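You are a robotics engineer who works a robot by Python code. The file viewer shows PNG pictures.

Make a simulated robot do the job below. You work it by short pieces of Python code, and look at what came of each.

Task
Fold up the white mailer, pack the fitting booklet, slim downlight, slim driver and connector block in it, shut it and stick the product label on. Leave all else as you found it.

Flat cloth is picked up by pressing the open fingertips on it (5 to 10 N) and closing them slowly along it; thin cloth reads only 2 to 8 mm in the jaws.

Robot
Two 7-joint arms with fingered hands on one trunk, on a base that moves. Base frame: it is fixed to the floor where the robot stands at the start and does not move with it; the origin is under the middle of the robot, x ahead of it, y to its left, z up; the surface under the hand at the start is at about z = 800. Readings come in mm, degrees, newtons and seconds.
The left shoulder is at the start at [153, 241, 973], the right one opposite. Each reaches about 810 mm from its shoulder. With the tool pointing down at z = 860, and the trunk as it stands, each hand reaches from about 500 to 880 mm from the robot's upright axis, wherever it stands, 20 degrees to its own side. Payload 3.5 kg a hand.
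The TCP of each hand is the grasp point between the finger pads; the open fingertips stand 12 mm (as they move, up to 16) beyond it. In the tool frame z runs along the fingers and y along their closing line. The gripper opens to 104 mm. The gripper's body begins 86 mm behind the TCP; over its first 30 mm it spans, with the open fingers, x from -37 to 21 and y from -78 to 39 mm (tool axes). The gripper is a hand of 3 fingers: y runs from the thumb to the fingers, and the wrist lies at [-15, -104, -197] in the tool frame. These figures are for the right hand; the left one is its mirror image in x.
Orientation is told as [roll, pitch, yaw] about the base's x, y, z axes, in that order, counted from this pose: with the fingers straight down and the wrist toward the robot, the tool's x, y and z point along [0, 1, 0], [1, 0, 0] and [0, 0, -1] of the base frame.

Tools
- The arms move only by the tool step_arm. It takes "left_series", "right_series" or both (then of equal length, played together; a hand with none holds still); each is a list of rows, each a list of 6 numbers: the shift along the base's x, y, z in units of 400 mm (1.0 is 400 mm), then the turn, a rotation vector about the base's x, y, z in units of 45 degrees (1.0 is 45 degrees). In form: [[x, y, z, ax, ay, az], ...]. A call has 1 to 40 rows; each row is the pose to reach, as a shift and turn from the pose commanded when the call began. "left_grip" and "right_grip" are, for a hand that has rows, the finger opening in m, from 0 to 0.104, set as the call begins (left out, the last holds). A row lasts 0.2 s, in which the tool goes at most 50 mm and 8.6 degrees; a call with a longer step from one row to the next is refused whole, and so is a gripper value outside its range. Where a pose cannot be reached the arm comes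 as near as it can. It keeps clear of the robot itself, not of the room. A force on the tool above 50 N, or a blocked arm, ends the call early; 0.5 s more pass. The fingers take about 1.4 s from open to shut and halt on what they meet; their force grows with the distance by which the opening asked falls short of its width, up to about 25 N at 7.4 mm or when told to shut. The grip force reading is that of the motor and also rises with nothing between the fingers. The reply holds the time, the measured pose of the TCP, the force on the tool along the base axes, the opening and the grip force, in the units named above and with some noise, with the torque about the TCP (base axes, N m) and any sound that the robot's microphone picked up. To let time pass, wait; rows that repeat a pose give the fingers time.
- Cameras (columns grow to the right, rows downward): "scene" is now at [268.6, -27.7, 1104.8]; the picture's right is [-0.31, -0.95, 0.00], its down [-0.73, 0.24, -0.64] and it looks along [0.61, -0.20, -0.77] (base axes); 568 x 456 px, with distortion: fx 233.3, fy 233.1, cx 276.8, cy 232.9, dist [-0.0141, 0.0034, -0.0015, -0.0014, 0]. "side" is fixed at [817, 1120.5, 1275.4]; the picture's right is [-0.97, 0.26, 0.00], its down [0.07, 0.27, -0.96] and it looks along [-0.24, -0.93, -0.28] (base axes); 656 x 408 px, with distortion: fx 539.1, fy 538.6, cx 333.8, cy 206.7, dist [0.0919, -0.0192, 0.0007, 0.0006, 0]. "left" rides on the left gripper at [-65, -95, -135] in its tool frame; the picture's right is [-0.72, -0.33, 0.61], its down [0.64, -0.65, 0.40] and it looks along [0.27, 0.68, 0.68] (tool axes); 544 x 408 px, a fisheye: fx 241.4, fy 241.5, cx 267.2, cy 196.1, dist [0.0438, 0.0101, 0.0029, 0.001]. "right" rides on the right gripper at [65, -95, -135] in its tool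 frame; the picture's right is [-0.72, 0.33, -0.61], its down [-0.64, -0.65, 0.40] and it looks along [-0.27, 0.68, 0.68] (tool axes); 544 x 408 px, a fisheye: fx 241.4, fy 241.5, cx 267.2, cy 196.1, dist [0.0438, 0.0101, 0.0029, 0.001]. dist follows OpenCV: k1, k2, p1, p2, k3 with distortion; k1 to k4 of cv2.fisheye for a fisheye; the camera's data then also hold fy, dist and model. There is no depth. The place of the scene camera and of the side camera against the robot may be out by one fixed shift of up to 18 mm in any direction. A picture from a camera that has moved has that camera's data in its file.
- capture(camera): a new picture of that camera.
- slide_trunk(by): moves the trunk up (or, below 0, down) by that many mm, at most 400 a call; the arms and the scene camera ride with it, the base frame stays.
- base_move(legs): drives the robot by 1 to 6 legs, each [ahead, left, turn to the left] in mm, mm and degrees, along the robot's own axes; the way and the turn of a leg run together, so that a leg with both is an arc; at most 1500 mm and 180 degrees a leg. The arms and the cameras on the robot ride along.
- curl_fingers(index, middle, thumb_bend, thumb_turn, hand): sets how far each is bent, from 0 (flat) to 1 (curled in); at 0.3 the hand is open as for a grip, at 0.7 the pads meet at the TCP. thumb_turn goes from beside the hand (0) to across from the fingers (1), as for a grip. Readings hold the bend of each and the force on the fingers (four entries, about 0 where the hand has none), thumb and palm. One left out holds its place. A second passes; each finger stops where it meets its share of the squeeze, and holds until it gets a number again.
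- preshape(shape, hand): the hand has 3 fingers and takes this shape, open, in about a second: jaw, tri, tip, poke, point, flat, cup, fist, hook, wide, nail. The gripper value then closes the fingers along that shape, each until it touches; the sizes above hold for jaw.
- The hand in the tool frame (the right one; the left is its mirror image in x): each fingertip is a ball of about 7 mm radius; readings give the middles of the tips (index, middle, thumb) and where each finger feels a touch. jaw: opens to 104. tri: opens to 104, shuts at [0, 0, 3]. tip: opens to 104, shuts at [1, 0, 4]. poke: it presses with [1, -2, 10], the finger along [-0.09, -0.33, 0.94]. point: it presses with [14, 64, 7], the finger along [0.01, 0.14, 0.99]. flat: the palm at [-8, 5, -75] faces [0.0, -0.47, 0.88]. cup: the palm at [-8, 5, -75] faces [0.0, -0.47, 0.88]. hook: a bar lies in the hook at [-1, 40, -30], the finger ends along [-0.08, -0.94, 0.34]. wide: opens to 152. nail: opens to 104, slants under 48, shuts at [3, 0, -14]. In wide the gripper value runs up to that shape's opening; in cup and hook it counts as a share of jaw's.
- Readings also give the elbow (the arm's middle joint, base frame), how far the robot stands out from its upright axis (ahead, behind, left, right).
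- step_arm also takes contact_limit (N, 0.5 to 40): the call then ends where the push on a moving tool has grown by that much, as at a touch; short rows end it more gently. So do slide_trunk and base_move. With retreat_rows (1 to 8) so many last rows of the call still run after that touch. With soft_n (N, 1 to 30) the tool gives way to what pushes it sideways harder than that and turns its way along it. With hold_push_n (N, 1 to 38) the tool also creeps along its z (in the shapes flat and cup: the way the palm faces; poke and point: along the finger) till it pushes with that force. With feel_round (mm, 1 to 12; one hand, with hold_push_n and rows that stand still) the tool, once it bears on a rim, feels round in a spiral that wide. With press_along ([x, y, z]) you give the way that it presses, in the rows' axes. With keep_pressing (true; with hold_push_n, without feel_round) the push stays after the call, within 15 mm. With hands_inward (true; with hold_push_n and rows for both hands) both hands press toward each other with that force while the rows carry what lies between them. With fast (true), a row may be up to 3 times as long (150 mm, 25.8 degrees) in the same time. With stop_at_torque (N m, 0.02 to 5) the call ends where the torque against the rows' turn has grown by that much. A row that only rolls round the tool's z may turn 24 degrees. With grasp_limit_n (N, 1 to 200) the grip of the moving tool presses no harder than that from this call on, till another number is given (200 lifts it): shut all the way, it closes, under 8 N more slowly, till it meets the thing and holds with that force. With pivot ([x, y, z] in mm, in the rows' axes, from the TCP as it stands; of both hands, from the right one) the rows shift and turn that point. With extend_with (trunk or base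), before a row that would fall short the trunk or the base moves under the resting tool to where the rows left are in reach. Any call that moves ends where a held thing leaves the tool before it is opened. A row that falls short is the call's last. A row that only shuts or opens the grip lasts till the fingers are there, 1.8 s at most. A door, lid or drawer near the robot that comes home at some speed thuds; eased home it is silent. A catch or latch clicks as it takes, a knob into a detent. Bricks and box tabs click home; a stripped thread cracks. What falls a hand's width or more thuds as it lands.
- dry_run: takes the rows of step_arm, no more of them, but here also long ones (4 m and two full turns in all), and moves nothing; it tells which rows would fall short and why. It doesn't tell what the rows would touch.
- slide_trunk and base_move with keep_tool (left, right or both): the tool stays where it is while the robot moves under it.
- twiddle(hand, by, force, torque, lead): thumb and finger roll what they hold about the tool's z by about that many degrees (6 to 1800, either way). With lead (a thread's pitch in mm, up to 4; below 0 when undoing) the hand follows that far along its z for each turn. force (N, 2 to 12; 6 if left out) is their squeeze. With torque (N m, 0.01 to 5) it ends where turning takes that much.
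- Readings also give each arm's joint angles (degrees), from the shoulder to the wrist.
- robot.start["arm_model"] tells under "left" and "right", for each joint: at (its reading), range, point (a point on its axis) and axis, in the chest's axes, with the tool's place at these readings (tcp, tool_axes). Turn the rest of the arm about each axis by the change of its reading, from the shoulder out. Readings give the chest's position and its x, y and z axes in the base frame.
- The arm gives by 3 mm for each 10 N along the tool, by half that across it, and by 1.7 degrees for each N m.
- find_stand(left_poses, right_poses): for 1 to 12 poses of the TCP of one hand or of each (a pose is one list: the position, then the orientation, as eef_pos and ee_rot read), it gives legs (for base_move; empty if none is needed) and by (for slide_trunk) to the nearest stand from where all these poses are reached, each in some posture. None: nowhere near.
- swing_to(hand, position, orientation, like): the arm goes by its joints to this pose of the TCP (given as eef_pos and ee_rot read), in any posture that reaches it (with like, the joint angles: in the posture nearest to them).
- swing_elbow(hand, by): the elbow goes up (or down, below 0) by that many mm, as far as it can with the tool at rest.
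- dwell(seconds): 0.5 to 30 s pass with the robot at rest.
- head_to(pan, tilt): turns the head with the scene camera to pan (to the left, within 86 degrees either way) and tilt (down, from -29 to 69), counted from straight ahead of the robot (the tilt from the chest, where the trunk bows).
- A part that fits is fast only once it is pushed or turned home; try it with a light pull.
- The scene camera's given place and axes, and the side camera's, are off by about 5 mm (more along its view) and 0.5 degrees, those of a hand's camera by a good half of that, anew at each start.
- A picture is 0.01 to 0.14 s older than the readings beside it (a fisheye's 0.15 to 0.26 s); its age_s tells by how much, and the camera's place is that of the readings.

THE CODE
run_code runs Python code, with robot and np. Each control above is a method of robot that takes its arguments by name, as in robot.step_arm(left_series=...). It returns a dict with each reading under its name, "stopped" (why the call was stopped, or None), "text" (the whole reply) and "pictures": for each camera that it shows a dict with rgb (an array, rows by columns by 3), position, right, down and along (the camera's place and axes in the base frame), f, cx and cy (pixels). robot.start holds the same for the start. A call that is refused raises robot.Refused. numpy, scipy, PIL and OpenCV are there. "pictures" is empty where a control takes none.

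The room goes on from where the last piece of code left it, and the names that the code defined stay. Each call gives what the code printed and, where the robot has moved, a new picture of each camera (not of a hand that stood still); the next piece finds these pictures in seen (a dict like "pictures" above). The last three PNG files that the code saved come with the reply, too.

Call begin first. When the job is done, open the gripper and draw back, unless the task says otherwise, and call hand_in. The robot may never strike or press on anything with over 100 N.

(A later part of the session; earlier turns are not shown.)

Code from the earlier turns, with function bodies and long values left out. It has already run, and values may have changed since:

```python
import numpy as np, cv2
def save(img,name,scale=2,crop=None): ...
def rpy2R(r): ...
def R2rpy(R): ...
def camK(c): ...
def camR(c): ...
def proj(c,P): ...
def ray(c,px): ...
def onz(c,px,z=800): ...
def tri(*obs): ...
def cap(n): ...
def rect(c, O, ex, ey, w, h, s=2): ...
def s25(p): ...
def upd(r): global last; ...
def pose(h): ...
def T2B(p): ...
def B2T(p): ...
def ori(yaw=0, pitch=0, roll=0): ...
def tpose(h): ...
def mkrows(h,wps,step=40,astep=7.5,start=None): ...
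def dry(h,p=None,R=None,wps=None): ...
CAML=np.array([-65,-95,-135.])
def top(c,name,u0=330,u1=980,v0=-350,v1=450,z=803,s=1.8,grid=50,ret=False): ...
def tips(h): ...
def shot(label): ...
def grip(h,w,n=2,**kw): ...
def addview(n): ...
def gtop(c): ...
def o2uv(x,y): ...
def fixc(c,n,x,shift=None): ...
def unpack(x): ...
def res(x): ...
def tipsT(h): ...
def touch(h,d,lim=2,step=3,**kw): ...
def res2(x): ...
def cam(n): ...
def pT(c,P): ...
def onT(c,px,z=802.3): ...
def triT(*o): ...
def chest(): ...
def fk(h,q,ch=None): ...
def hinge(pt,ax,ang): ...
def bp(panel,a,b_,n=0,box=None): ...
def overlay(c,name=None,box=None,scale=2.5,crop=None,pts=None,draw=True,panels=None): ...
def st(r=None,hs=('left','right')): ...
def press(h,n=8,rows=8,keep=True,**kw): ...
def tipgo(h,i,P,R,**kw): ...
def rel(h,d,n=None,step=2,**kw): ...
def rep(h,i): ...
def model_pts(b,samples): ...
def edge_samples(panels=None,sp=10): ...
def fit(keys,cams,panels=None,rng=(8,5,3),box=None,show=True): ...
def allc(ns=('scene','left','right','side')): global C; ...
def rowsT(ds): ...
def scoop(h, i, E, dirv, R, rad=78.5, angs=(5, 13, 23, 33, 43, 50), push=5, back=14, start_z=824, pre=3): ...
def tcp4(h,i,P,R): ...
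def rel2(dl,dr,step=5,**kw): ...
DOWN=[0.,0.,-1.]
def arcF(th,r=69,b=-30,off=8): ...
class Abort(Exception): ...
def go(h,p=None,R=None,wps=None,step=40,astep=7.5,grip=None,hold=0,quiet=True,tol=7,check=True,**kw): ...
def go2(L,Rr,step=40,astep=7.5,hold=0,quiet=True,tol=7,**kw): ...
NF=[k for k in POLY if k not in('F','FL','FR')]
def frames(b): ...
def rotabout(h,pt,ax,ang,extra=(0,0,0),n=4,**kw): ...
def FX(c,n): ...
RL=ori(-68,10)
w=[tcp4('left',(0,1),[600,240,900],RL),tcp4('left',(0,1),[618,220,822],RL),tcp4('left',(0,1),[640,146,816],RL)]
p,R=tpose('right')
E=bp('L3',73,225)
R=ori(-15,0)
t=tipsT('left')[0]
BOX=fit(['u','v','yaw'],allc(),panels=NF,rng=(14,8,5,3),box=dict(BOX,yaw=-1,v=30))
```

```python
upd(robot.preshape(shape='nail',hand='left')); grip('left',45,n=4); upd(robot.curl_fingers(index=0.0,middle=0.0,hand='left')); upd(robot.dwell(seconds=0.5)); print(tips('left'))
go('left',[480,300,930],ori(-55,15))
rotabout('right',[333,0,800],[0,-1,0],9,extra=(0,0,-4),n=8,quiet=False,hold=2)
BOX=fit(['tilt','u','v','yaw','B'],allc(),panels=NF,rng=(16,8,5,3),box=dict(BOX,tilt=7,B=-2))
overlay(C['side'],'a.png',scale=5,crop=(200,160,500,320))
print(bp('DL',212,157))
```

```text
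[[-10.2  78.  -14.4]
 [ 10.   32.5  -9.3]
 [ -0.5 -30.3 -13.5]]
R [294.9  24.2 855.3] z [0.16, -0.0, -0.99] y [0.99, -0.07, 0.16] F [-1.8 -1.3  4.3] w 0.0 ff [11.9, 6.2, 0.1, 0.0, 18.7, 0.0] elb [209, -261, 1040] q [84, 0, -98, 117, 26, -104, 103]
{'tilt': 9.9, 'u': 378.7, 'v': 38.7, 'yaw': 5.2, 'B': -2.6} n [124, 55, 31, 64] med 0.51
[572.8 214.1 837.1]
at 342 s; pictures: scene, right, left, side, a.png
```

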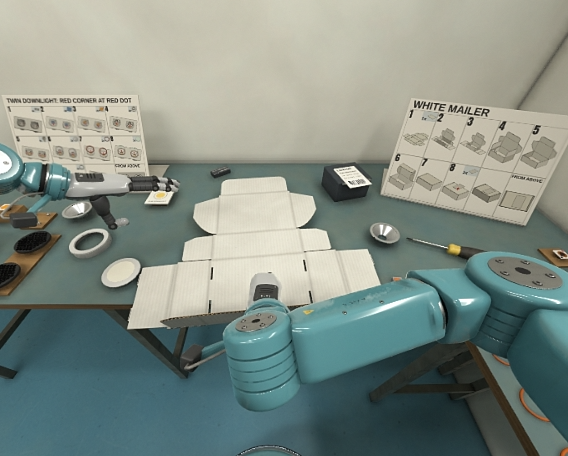

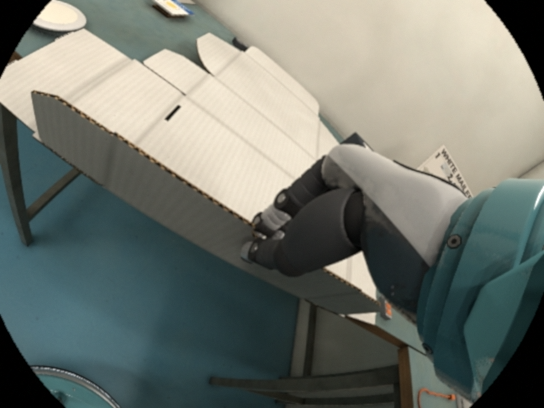

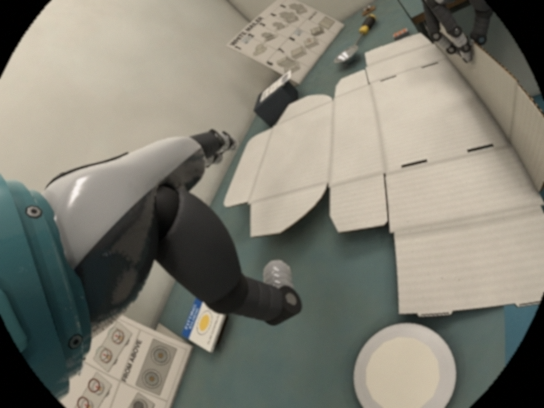

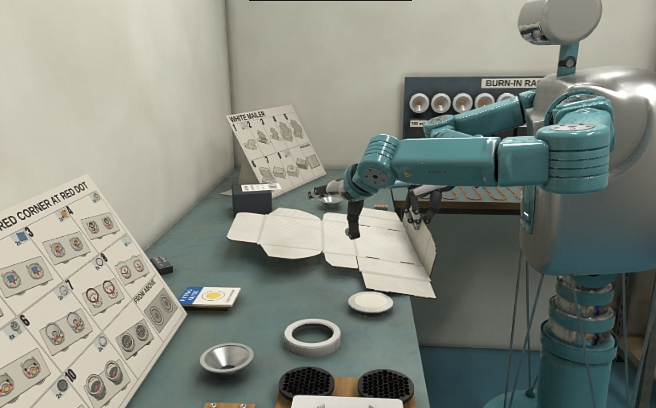

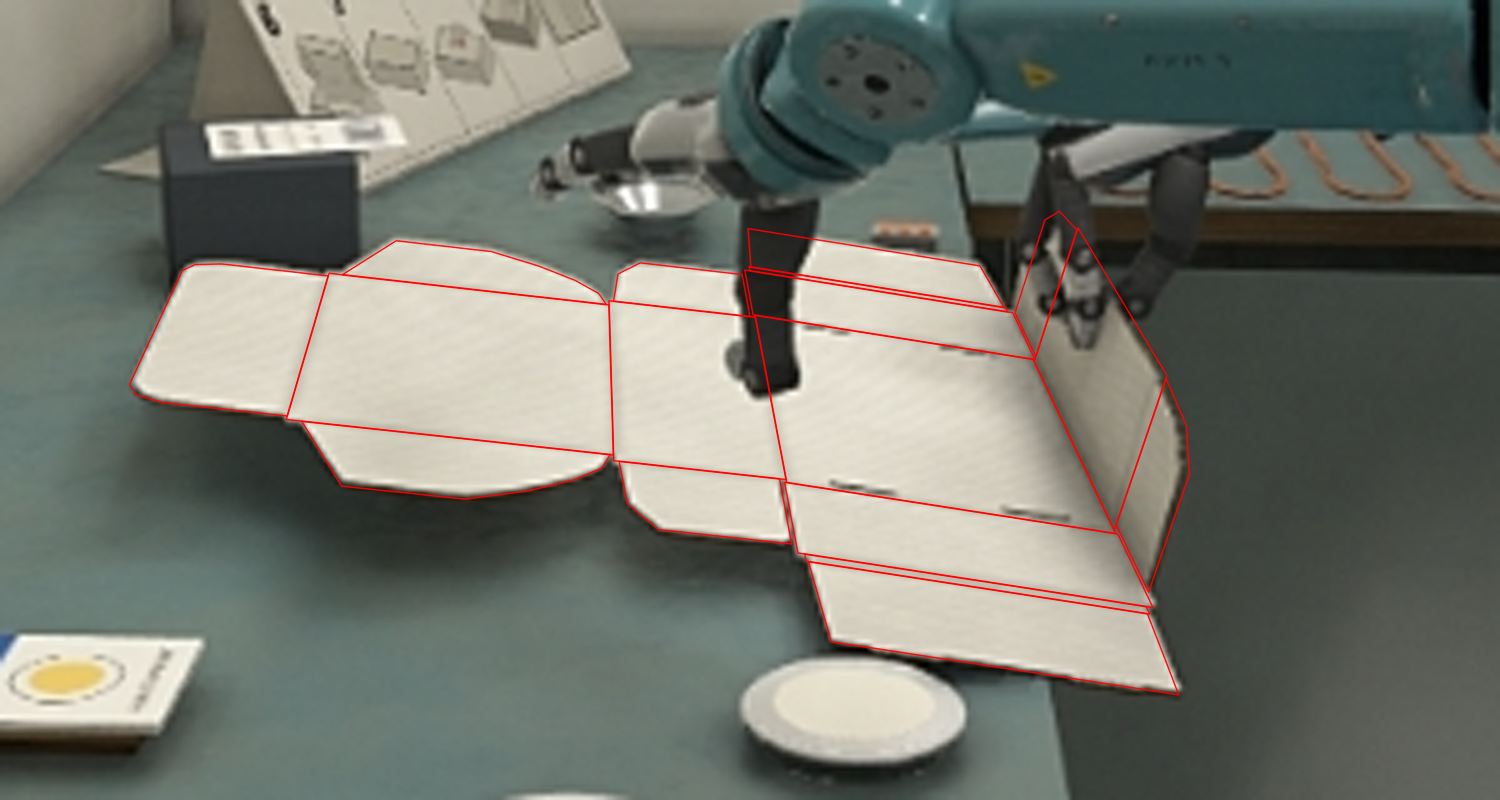

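```python
upd(robot.curl_fingers(index=0.0,middle=0.0,hand='left')); upd(robot.curl_fingers(index=0.0,middle=0.0,hand='left')); print(tips('left'))
p,R=tpose('right'); rotabout('right',p,[0,0,1],-6,extra=(0,-2,0),n=5,quiet=False,hold=2)
BOX=fit(['tilt','u','v','yaw','B'],allc(),panels=NF,rng=(16,8,5,3),box=dict(BOX,yaw=1,v=31))
P=bp('DL',212,156); print(P)
RL=ori(-56,20); d=np.array([np.cos(np.radians(-56)),np.sin(np.radians(-56)),0])
P[2]=min(P[2]-17,822)
w=[tcp4('left',2,P-d*40+[0,0,50],RL),tcp4('left',2,P-d*35,RL),tcp4('left',2,P,RL)]
print(P,dry('left',wps=w)['text'])
```

```text
[[-11.1  96.3 -25.2]
 [ 10.1 105.6 -19.6]
 [ -0.5 -30.3 -13.5]]
R [294.4  24.1 855.5] z [0.16, -0.02, -0.99] y [0.97, -0.17, 0.16] F [-0.4  2.3  4. ] w 0.0 ff [9.4, 8.9, 0.1, 0.0, 17.7, 0.0] elb [208, -249, 1028] q [82, -2, -97, 115, 26, -110, 106]
{'tilt': 8.6, 'u': 381.4, 'v': 34.4, 'yaw': 3.6, 'B': -2.5} n [129, 51, 37, 52] med 0.55
[580.8 203.5 832.7]
[580.8 203.5 815.7] every row is in reach
left fingertips at the last pose, as now bent (base frame): [[637.0, -97.0, 869.0], [660.0, -102.0, 868.0], [615.0, 16.0, 815.0]]
at 346 s; pictures: scene, right, side
```

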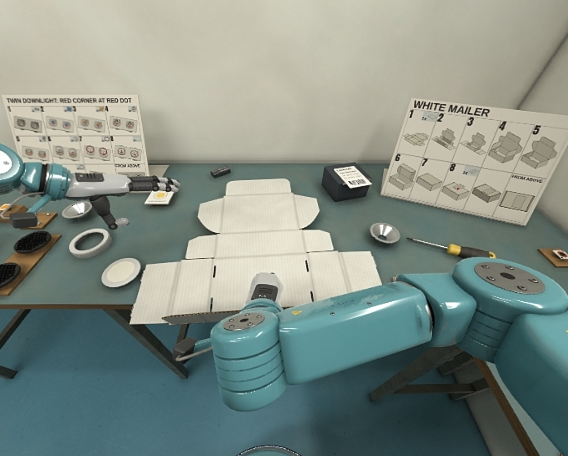

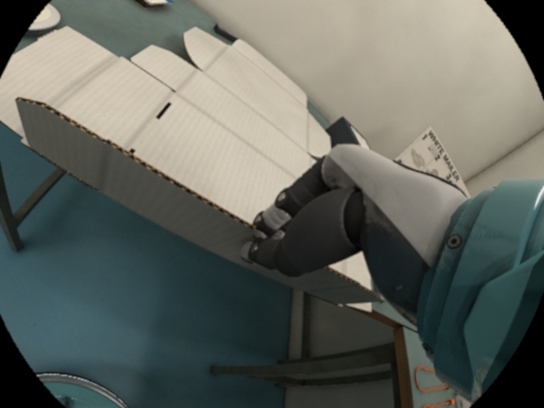

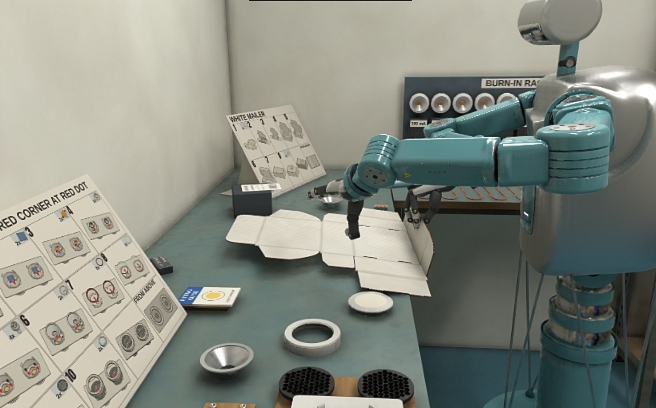

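```python
P[2]=817
w=[tcp4('left',2,P-d*40+[0,0,50],RL),tcp4('left',2,P-d*35,RL),tcp4('left',2,P+d*3,RL)]
go('left',wps=w,step=15,quiet=False,hold=1); print(tipsT('left'))
rotabout('right',[333,0,800],[0,-1,0],-3,extra=(0,0,3),n=4,quiet=False,hold=3); st(hs=('left',))
BOX=fit(['tilt','u','v','yaw','B'],allc(),panels=NF,rng=(14,8,5,3),box=dict(BOX,tilt=5))
overlay(C['left'],'a.png',scale=3,crop=(100,60,500,400),pts=tipsT('left'))
```

```text
L [600.4 173.3 814.5] z [0.19, -0.29, -0.94] y [0.52, -0.78, 0.35] F [ 0.6 -0.5  0.8] w 112.1 ff [0.0, 0.0, 0.0, 0.0, 0.0, 0.1] elb [267, 406, 1045] q [77, 49, -82, 61, 135, -33, -68]
[[636.4  99.1 871.4]
 [659.9 102.  869.4]
 [581.6 200.5 816.7]]
R [298.5  21.4 858.8] z [0.1, -0.02, -0.99] y [0.98, -0.17, 0.1] F [-0.2 -0.2  0.1] w 0.0 ff [10.7, 7.6, 0.0, 0.1, 18.1, 0.0] elb [207, -251, 1033] q [82, -1, -94, 114, 30, -108, 104]
L [600.8 173.4 814.3] z [0.19, -0.29, -0.94] y [0.52, -0.78, 0.35] F [ 0.4 -0.8 -0.3] w 112.1 ff [0.0, 0.0, 0.0, 0.0, 0.5, 0.0] elb [268, 404, 1045] q [77, 49, -82, 61, 135, -33, -68]
{'tilt': 6.8, 'u': 380.3, 'v': 35.0, 'yaw': 2.9, 'B': -2.7} n [105, 1, 36, 45] med 0.45
at 351 s; pictures: scene, right, left, side, a.png
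```

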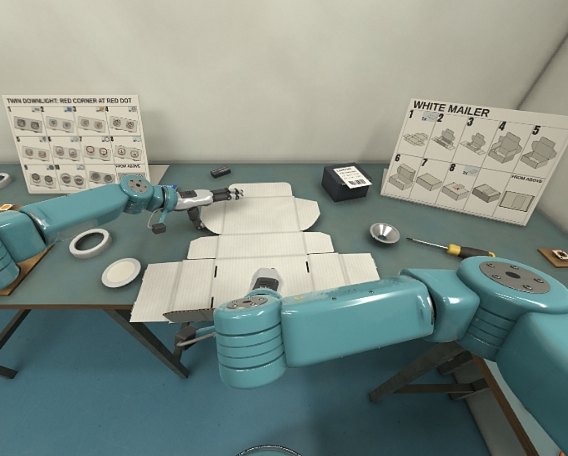

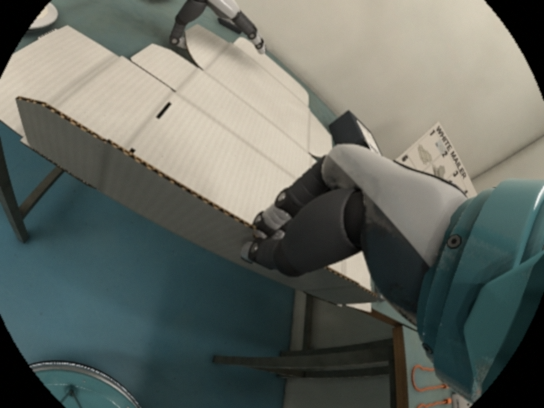

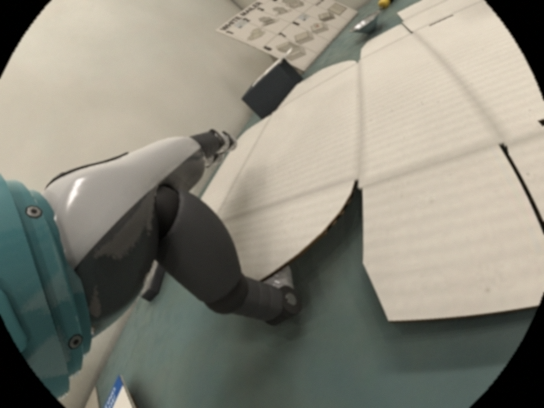

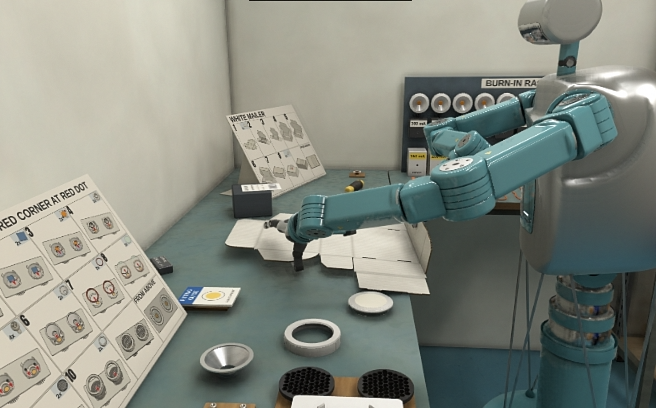

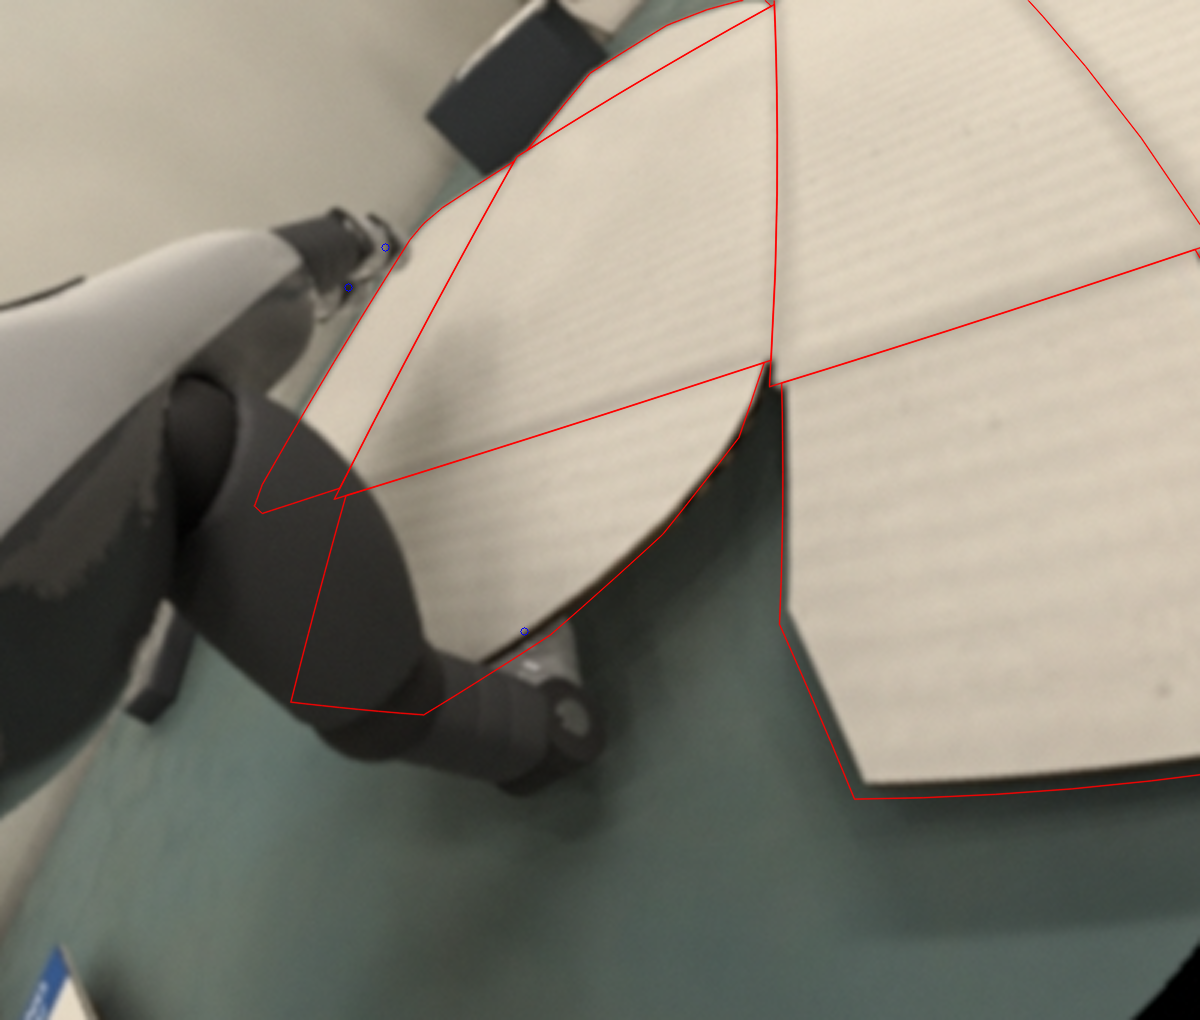

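```python
grip('right',45,n=4,grasp_limit_n=200)
p,R=tpose('right'); go('right',p+[0,0,60],R,step=20)
RR=ori(70,0)
go('right',[410,-20,900],RR,grip=40)
BOX=fit(['tilt','u','v','yaw','B'],allc(),panels=NF,rng=(14,8,5,3))
st(hs=('left',))
G=bp('base',28,-30); print(G)
go('right',[G[0],G[1],832],ori(70,-2),step=20)
press('right',16,rows=14); st(hs=('left',))
BOX=fit(['u','v','yaw','B','lid'],allc(),panels=NF,rng=(14,8,5,3),box=dict(BOX,tilt=0,B=8))
overlay(C['left'],'a.png',scale=3,crop=(100,60,500,400),pts=tipsT('left'))
```

```text
{'tilt': 7.1, 'u': 379.9, 'v': 35.2, 'yaw': 2.7, 'B': -3.7} n [101, 2, 62, 45] med 0.45
L [600.7 173.4 814.5] z [0.2, -0.29, -0.94] y [0.52, -0.78, 0.35] F [ 0.2 -1.  -0.3] w 112.4 ff [0.0, 0.1, 0.0, 0.0, 0.5, 0.1] elb [267, 403, 1047] q [77, 48, -82, 61, 135, -33, -68]
[408.5   6.6 810.7]
R [408.7   7.  815.5] z [-0.0, -0.02, -1.0] y [0.34, 0.94, -0.02] F [-1.2 -2.4 14.8] w 39.6 ff [11.9, 3.3, 0.1, 0.1, 0.1, 0.0] elb [205, -303, 1056] q [87, 8, -92, 74, 90, -48, -21]
L [600.  173.2 814.8] z [0.2, -0.29, -0.94] y [0.52, -0.78, 0.35] F [-0.3  0.5 -0.8] w 112.6 ff [0.0, 0.0, 0.0, 0.0, 1.4, 0.0] elb [267, 403, 1047] q [77, 48, -82, 61, 135, -33, -68]
{'u': 380.5, 'v': 33.3, 'yaw': 3.2, 'B': 7.3, 'lid': 0.2} n [107, 5, 53, 49] med 0.42
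at 362 s; pictures: scene, right, side, a.png
```

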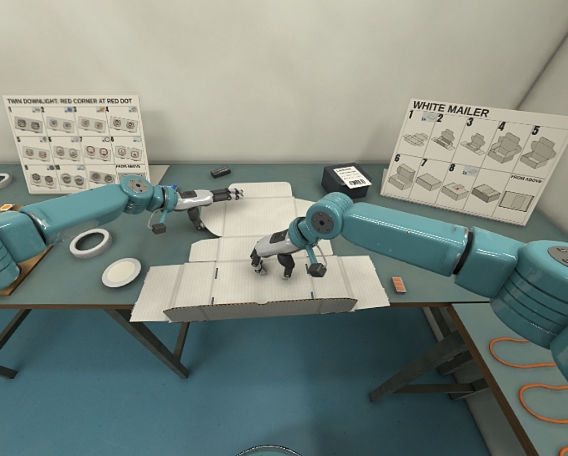

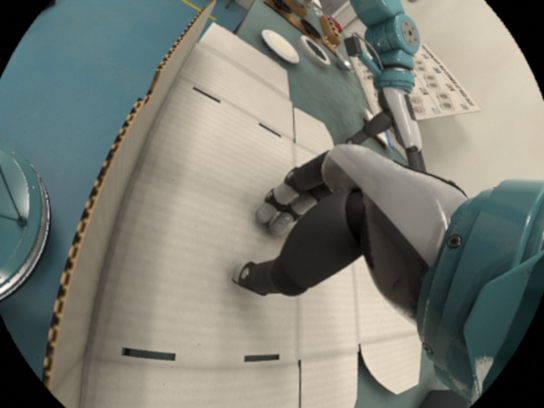

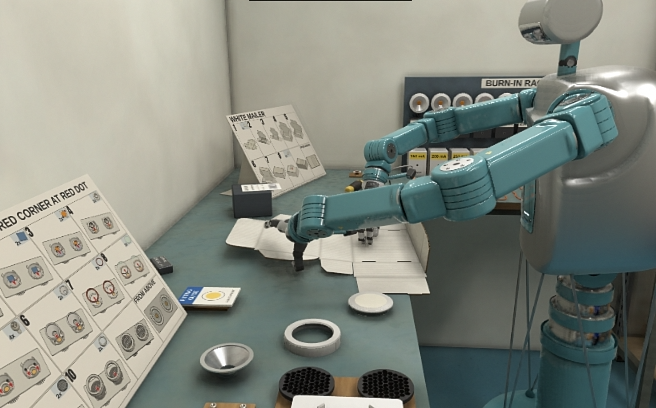

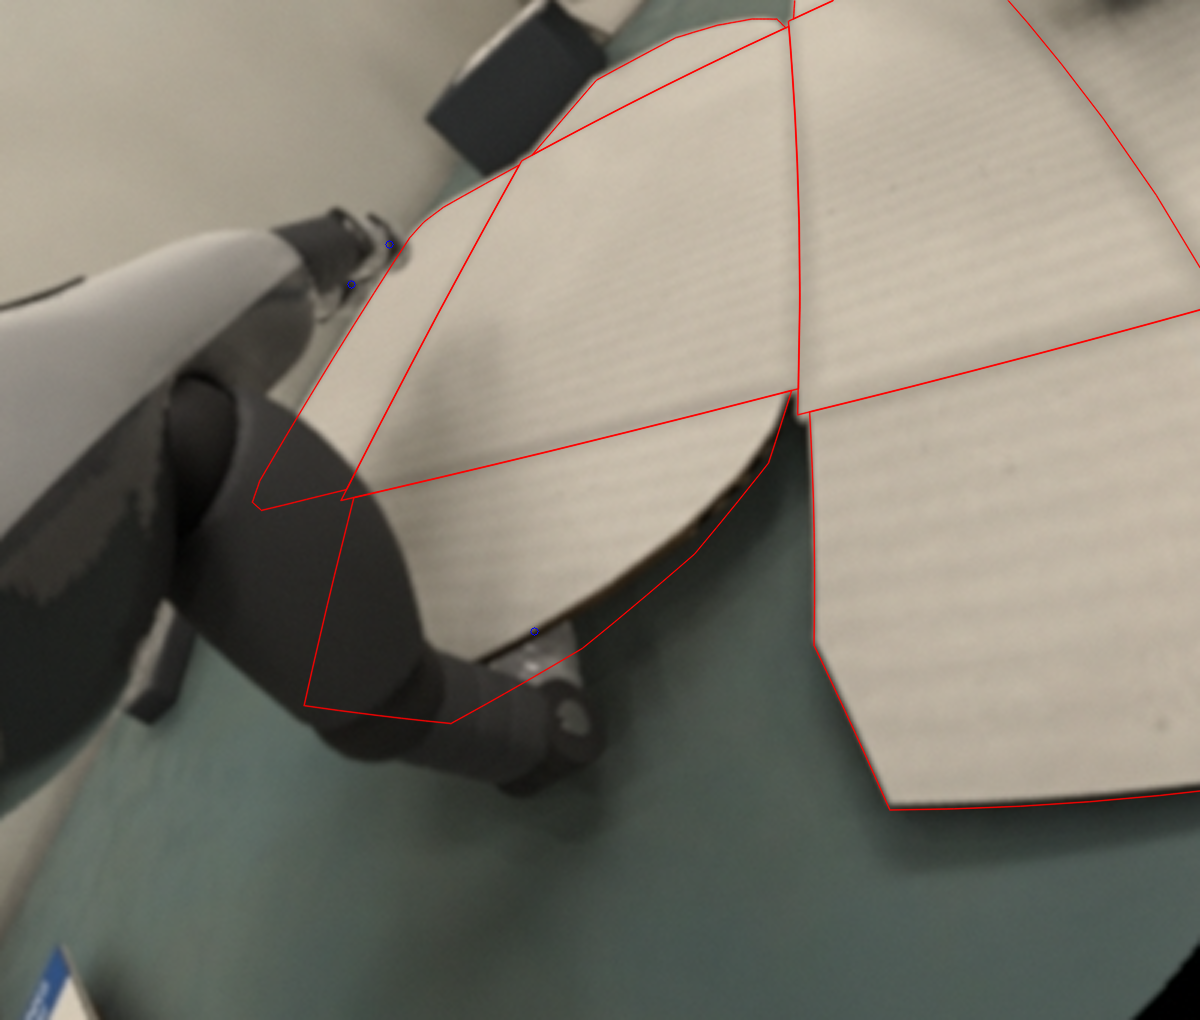

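```python
def backax():
    a=bp('base',77,0); b_=bp('base',77,-1); return a,b_-a
pt,ax=backax()
rotabout('left',pt,ax,22,extra=(2,-4,0),n=6,quiet=False,hold=2)
BOX=fit(['B','lid'],allc(),panels=['B','BL','BR','lid','tuck','DR'],rng=(14,8,5,3),box=dict(BOX,B=22,lid=8))
overlay(C['left'],'a.png',scale=3,crop=(100,60,500,400),pts=tipsT('left'))
```

```text
L [587.7 167.8 869.4] z [0.53, -0.27, -0.8] y [0.36, -0.79, 0.5] F [ 0.7 -0.1 -2.8] w 113.9 ff [0.1, 0.1, 0.0, 0.1, 2.6, 0.0] elb [224, 455, 1046] q [70, 60, -75, 86, 128, -12, -76]
{'B': 20.3, 'lid': 4.2} n [34, 4, 16, 10] med 0.37
at 364 s; pictures: scene, left, side, a.png
```

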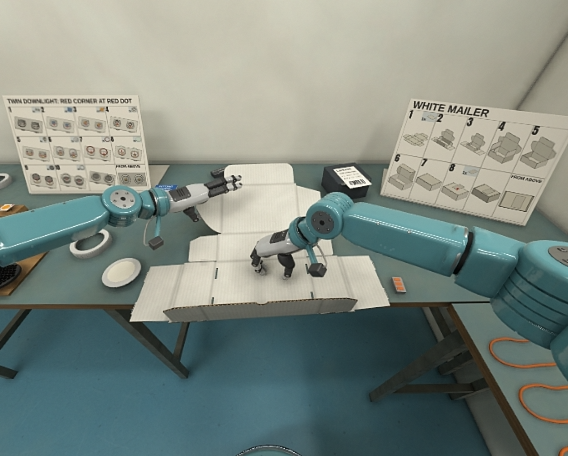

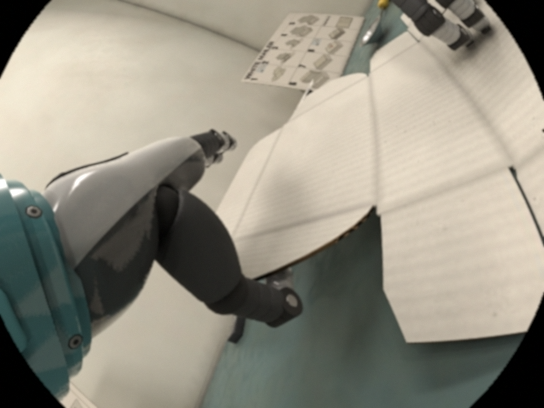

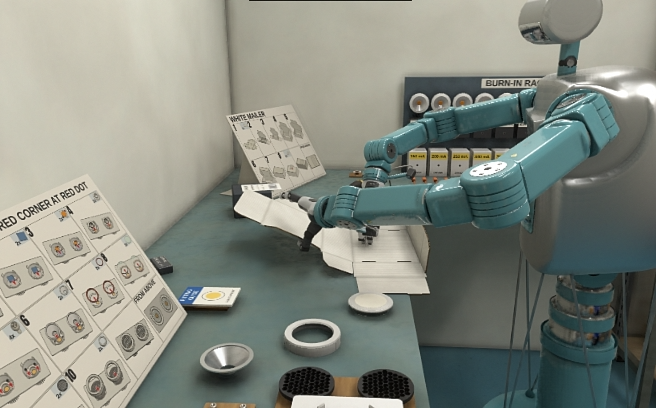

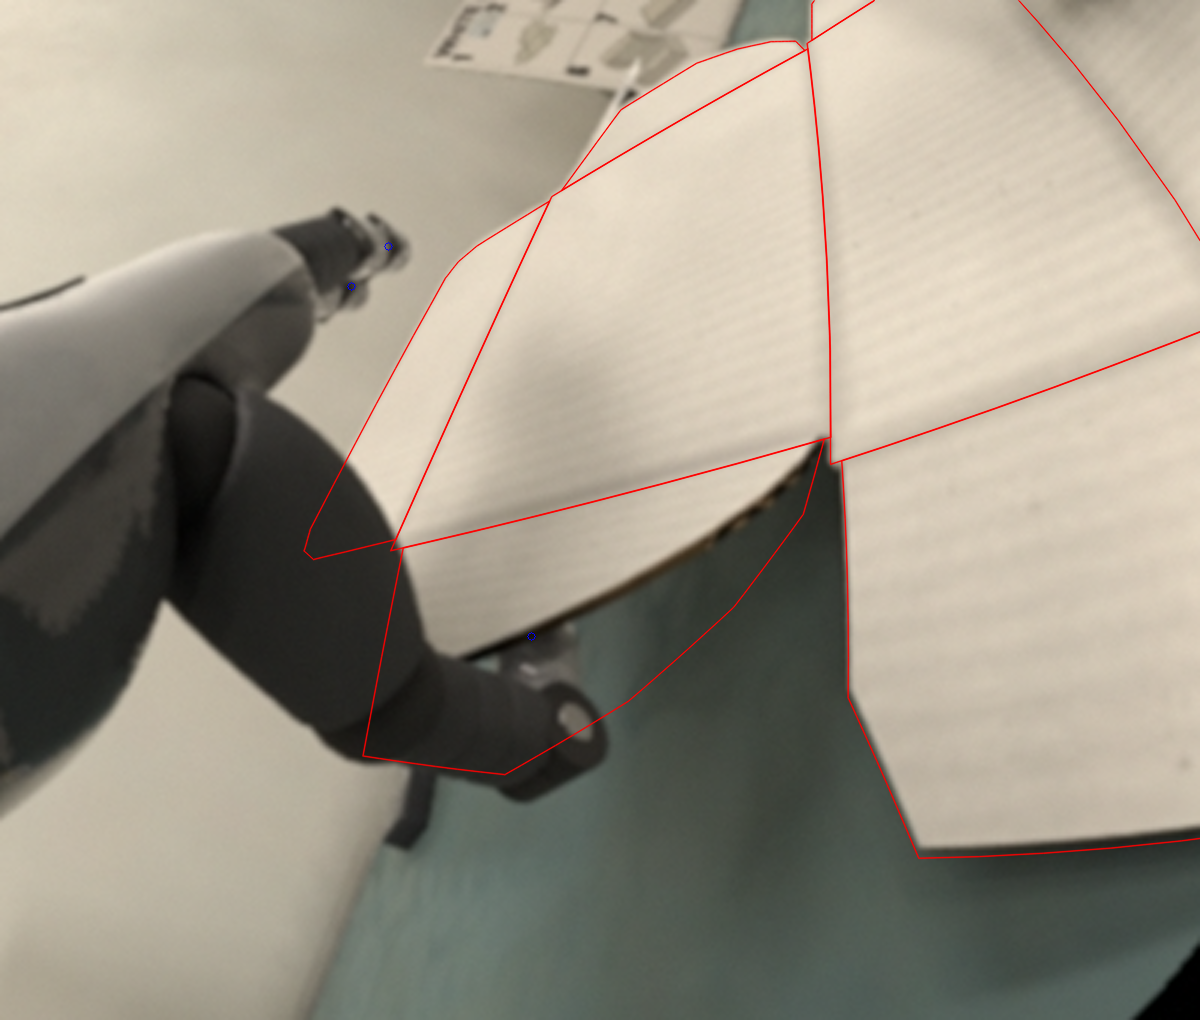

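```python
def arc_tip(h,i,pt,ax,ang,hang,extra=(0,0,0),n=6,**kw):
    t=tipsT(h)[i]; p,R=tpose(h); tl=tips(h)[i]; w=[]
    for k in range(1,n+1):
        M=hinge(pt,ax,ang*k/n); Rk=hinge(pt,ax,hang*k/n)[:3,:3]@R
        w.append((M[:3,:3]@t+M[:3,3]+np.array(extra)*k/n-Rk@tl,Rk))
    return go(h,wps=w,**kw)
arc_tip('left',2,pt,ax,25,15,extra=(1,-5,0),quiet=False,hold=2)
arc_tip('left',2,pt,ax,28,22,quiet=False,hold=2); st(hs=('right',))
BOX=fit(['B','lid'],allc(),panels=['B','BL','BR','lid','tuck','DR'],rng=(14,8,5,3),box=dict(BOX,B=72,lid=4))
overlay(C['scene'],'a.png',scale=4,crop=(120,140,420,340),pts=tipsT('left'))
```

```text
L [549.2 161.2 919.4] z [0.72, -0.26, -0.64] y [0.21, -0.8, 0.56] F [ 2.1  0.9 -0.2] w 113.9 ff [0.1, 0.0, 0.0, 0.0, 2.2, 0.0] elb [194, 487, 1069] q [71, 69, -79, 105, 121, 6, -77]
L [483.4 157.8 950.3] z [0.91, -0.25, -0.33] y [-0.01, -0.81, 0.58] F [-0.4 -0.2  0.4] w 112.4 ff [0.0, 0.1, 0.0, 0.0, 0.0, 0.1] elb [157, 510, 1063] q [53, 76, -72, 121, 100, 28, -81]
R [408.8   7.  815.7] z [-0.0, -0.01, -1.0] y [0.35, 0.94, -0.01] F [-1.3 -2.6 16.3] w 39.4 ff [13.6, 3.2, 0.1, 0.0, 0.0, 0.0] elb [206, -304, 1056] q [87, 8, -92, 74, 90, -48, -21]
{'B': 74.7, 'lid': -7.7} n [12, 8] med 1.35
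at 368 s; pictures: scene, left, side, a.png
```

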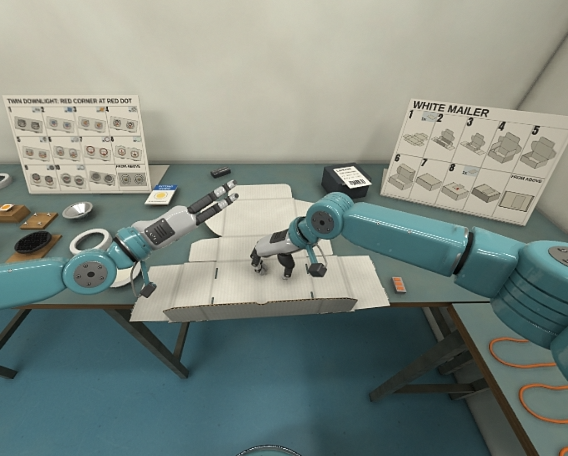

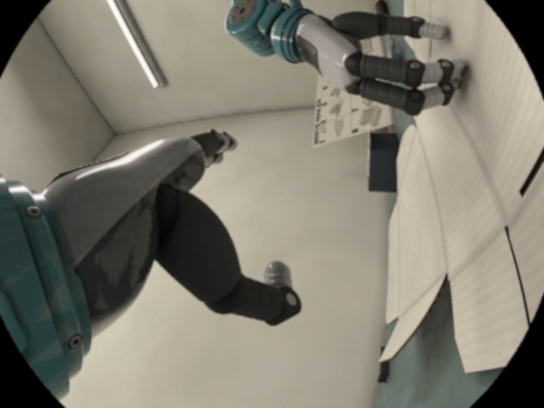

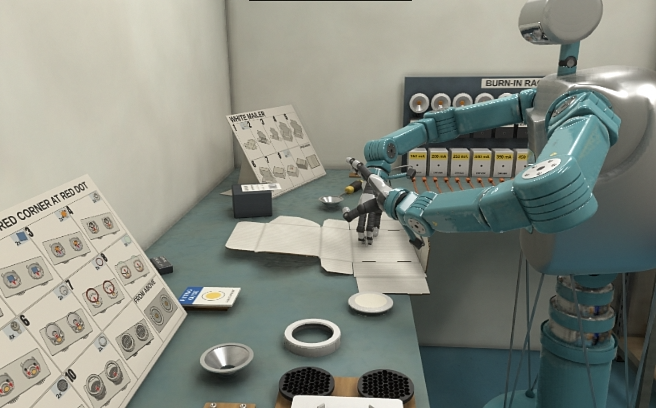

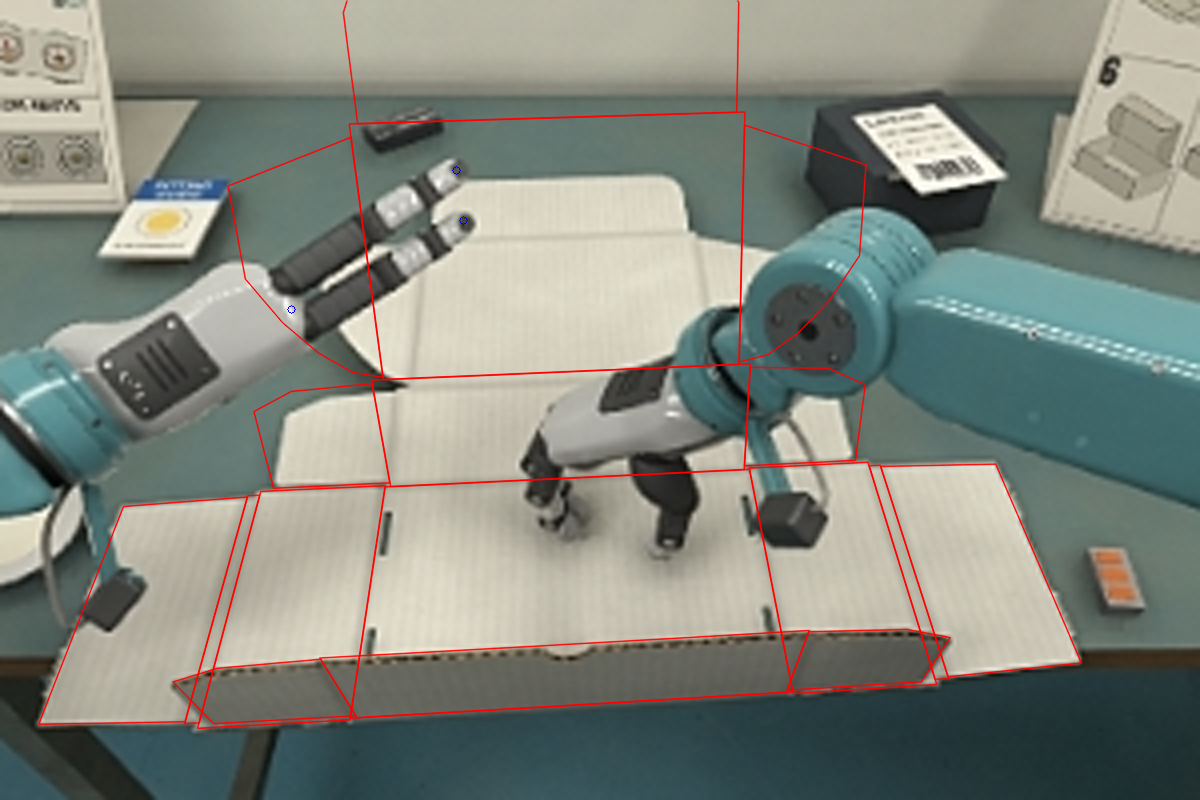

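```python
go('left',[480,300,930],ori(-55,15))
upd(robot.preshape(shape='flat',hand='left')); upd(robot.dwell(seconds=0.5))
BOX=fit(['B','lid','DL'],allc(),panels=['B','BL','BR','lid','tuck','DR','DL'],rng=(14,8,5,3),box=dict(BOX,B=9,lid=0,DL=20))
overlay(C['side'],'a.png',scale=5,crop=(200,160,500,320)); overlay(C['left'],'b.png',scale=2)
print(tips('left'),bp('lid',230,107),bp('DL',230,177))
```

```text
{'B': 8.5, 'lid': -3.7, 'DL': 23.1} n [75, 43, 26, 57] med 0.38
[[-11.1  96.3 -25.2]
 [ 10.1 105.6 -19.6]
 [-40.7  57.  -47.3]] [603.1 152.9 819.1] [597.3 217.1 846.2]
at 373 s; pictures: scene, left, side, a.png, b.png
```

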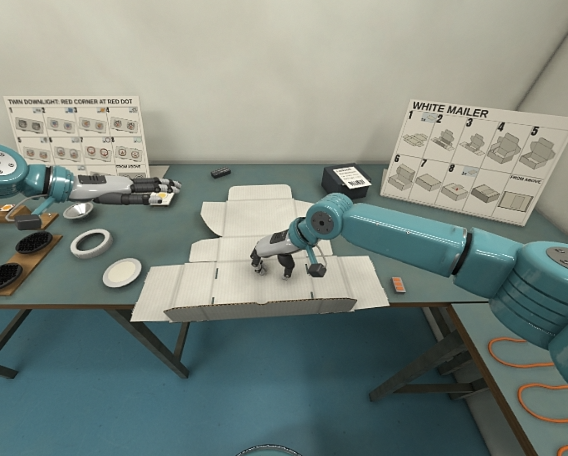

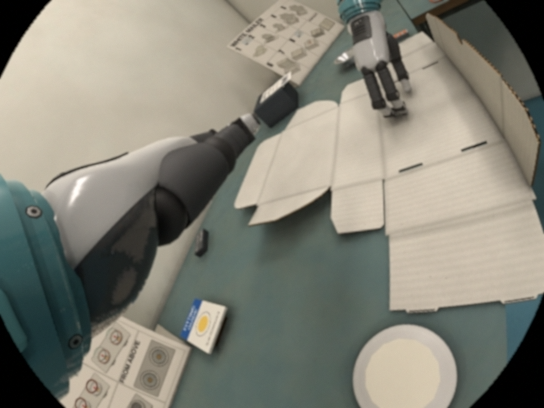

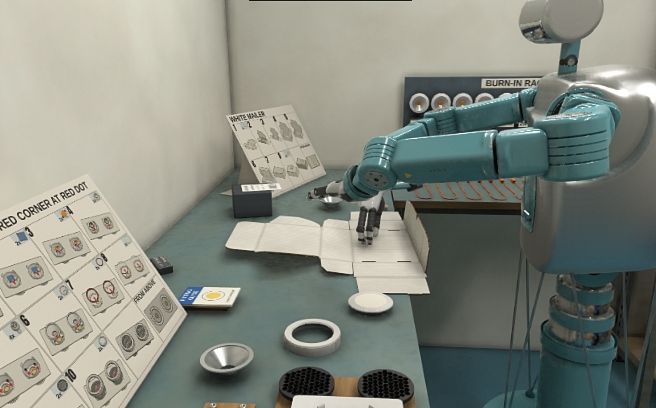

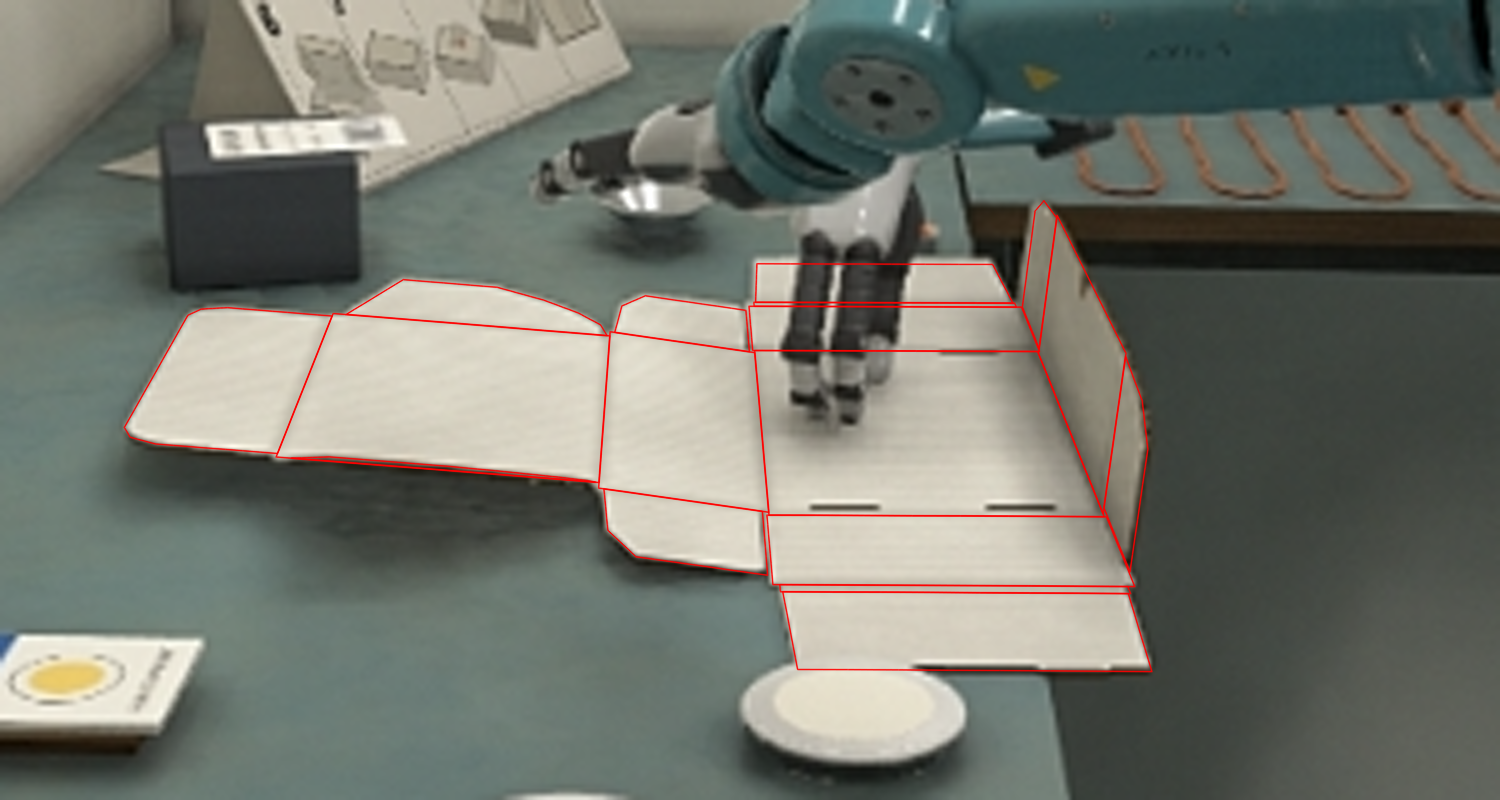

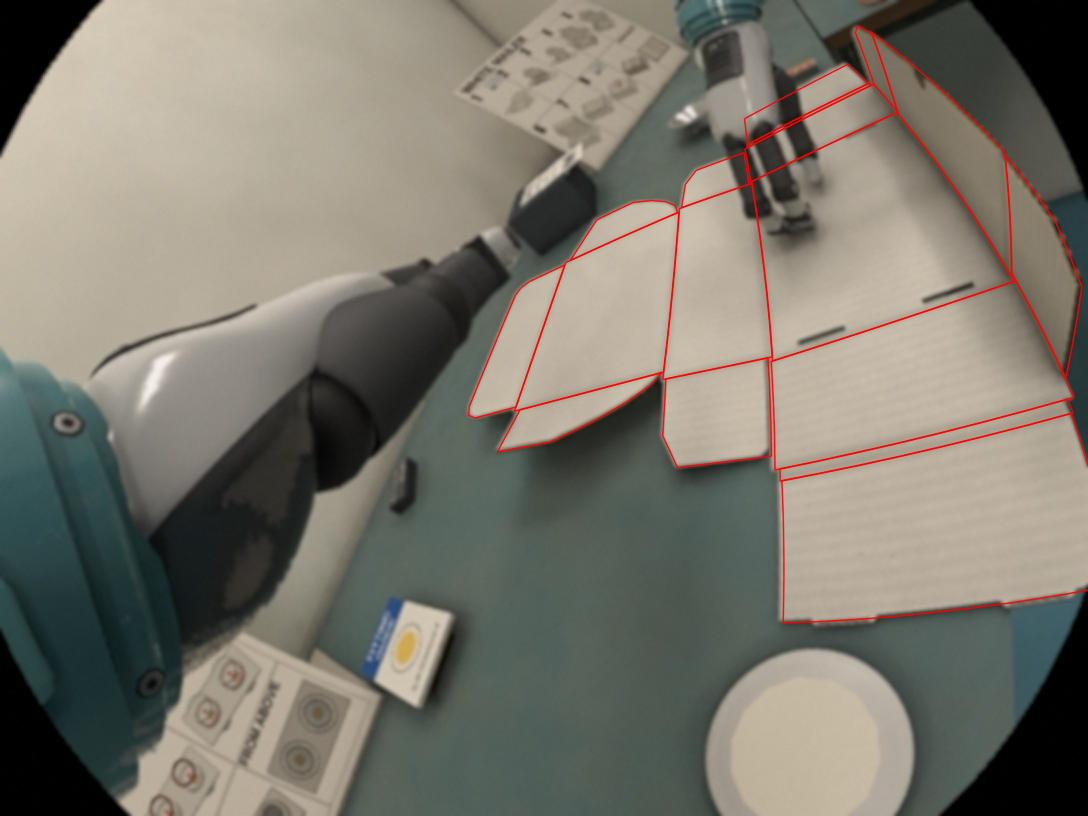

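```python
rel('right',[0,0,30],step=10)
r=upd(robot.base_move(legs=[[60,18,0]],keep_tool='both')); st()
G=bp('base',25,0)
go('right',[G[0],G[1],826],ori(70,-1),step=20)
press('right',18,rows=10)
RL=ori(-84,19)
def lidpt(a,b,n,box=None): return bp('lid',a,b,n,box)
P1=lidpt(238,200,0); P1[2]=812
P2=lidpt(238,125,0); P2[2]=810.5
P3=lidpt(238,88,0); P3[2]=810.5
w=[tcp4('left',1,P1+[0,10,70],RL),tcp4('left',1,P1,RL),tcp4('left',1,P2,RL)]
for p,R in w: print(p+R@CAML,p+R@tips('left')[2],p+R@tips('left')[0])
go('left',wps=w,step=20,quiet=False)
go('left',wps=[tcp4('left',1,P3,RL)],step=5,quiet=False,hold=1); print(tipsT('left'))
BOX=fit(['u','v','yaw','B','lid'],allc(),panels=NF,rng=(10,5,3))
overlay(C['scene'],'a.png',scale=4,crop=(120,140,420,340),pts=tipsT('left'))
```

```text
L [482.  300.9 928.2] z [0.15, -0.21, -0.97] y [0.56, -0.79, 0.26] F [-0.1  0.1 -0.1] w 96.0 ff [0.0, 0.0, 0.0, 0.0, 0.1, 0.0] elb [154, 544, 1122] q [117, 95, -112, 112, 118, -39, -41]
R [407.6   4.4 837.1] z [-0.01, -0.03, -1.0] y [0.34, 0.94, -0.03] F [-0.7 -1.   0.6] w 41.0 ff [0.0, 0.1, 0.1, 0.0, 0.1, 0.0] elb [261, -337, 1077] q [91, 16, -95, 96, 81, -48, -2]
R [406.6  38.9 815.2] z [0.0, -0.0, -1.0] y [0.34, 0.94, -0.0] F [-1.8 -2.7 17.9] w 39.4 ff [16.3, 0.8, 0.0, 0.0, 0.0, 0.1] elb [263, -314, 1059] q [88, 12, -96, 92, 76, -45, 0]
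[507.5 474.3 925.8] [549.1 304.9 892.6] [583.7 264.5 884.3]
[507.5 464.3 855.8] [549.1 294.9 822.6] [583.7 254.5 814.3]
[511.6 389.4 854.3] [553.3 220.  821.1] [587.9 179.6 812.8]
Traceback (most recent call last):
  File "code55", line 14, in <module>
    go('left',wps=w,step=20,quiet=False)
    ~~^^^^^^^^^^^^^^^^^^^^^^^^^^^^^^^^^^
  File "code30", line 10, in go
    if 'every row is in reach' not in d: raise Abort(d)
                                         ^^^^^^^^^^^^^^
Abort: left hand would fall short: row 9, 10, 11, 12, 13, 14 (row 9: the arm is stretched; short by 10.0 mm and 0.0 degrees; another posture of the arm reaches the last pose; with extend_with the robot looks for a place from which the rows are in reach)
left fingertips at the last pose, as now bent (base frame): [[614.0, -9.0, 812.0], [633.0, -24.0, 811.0], [594.0, 41.0, 820.0]]
at 380 s; pictures: scene, right, side
```

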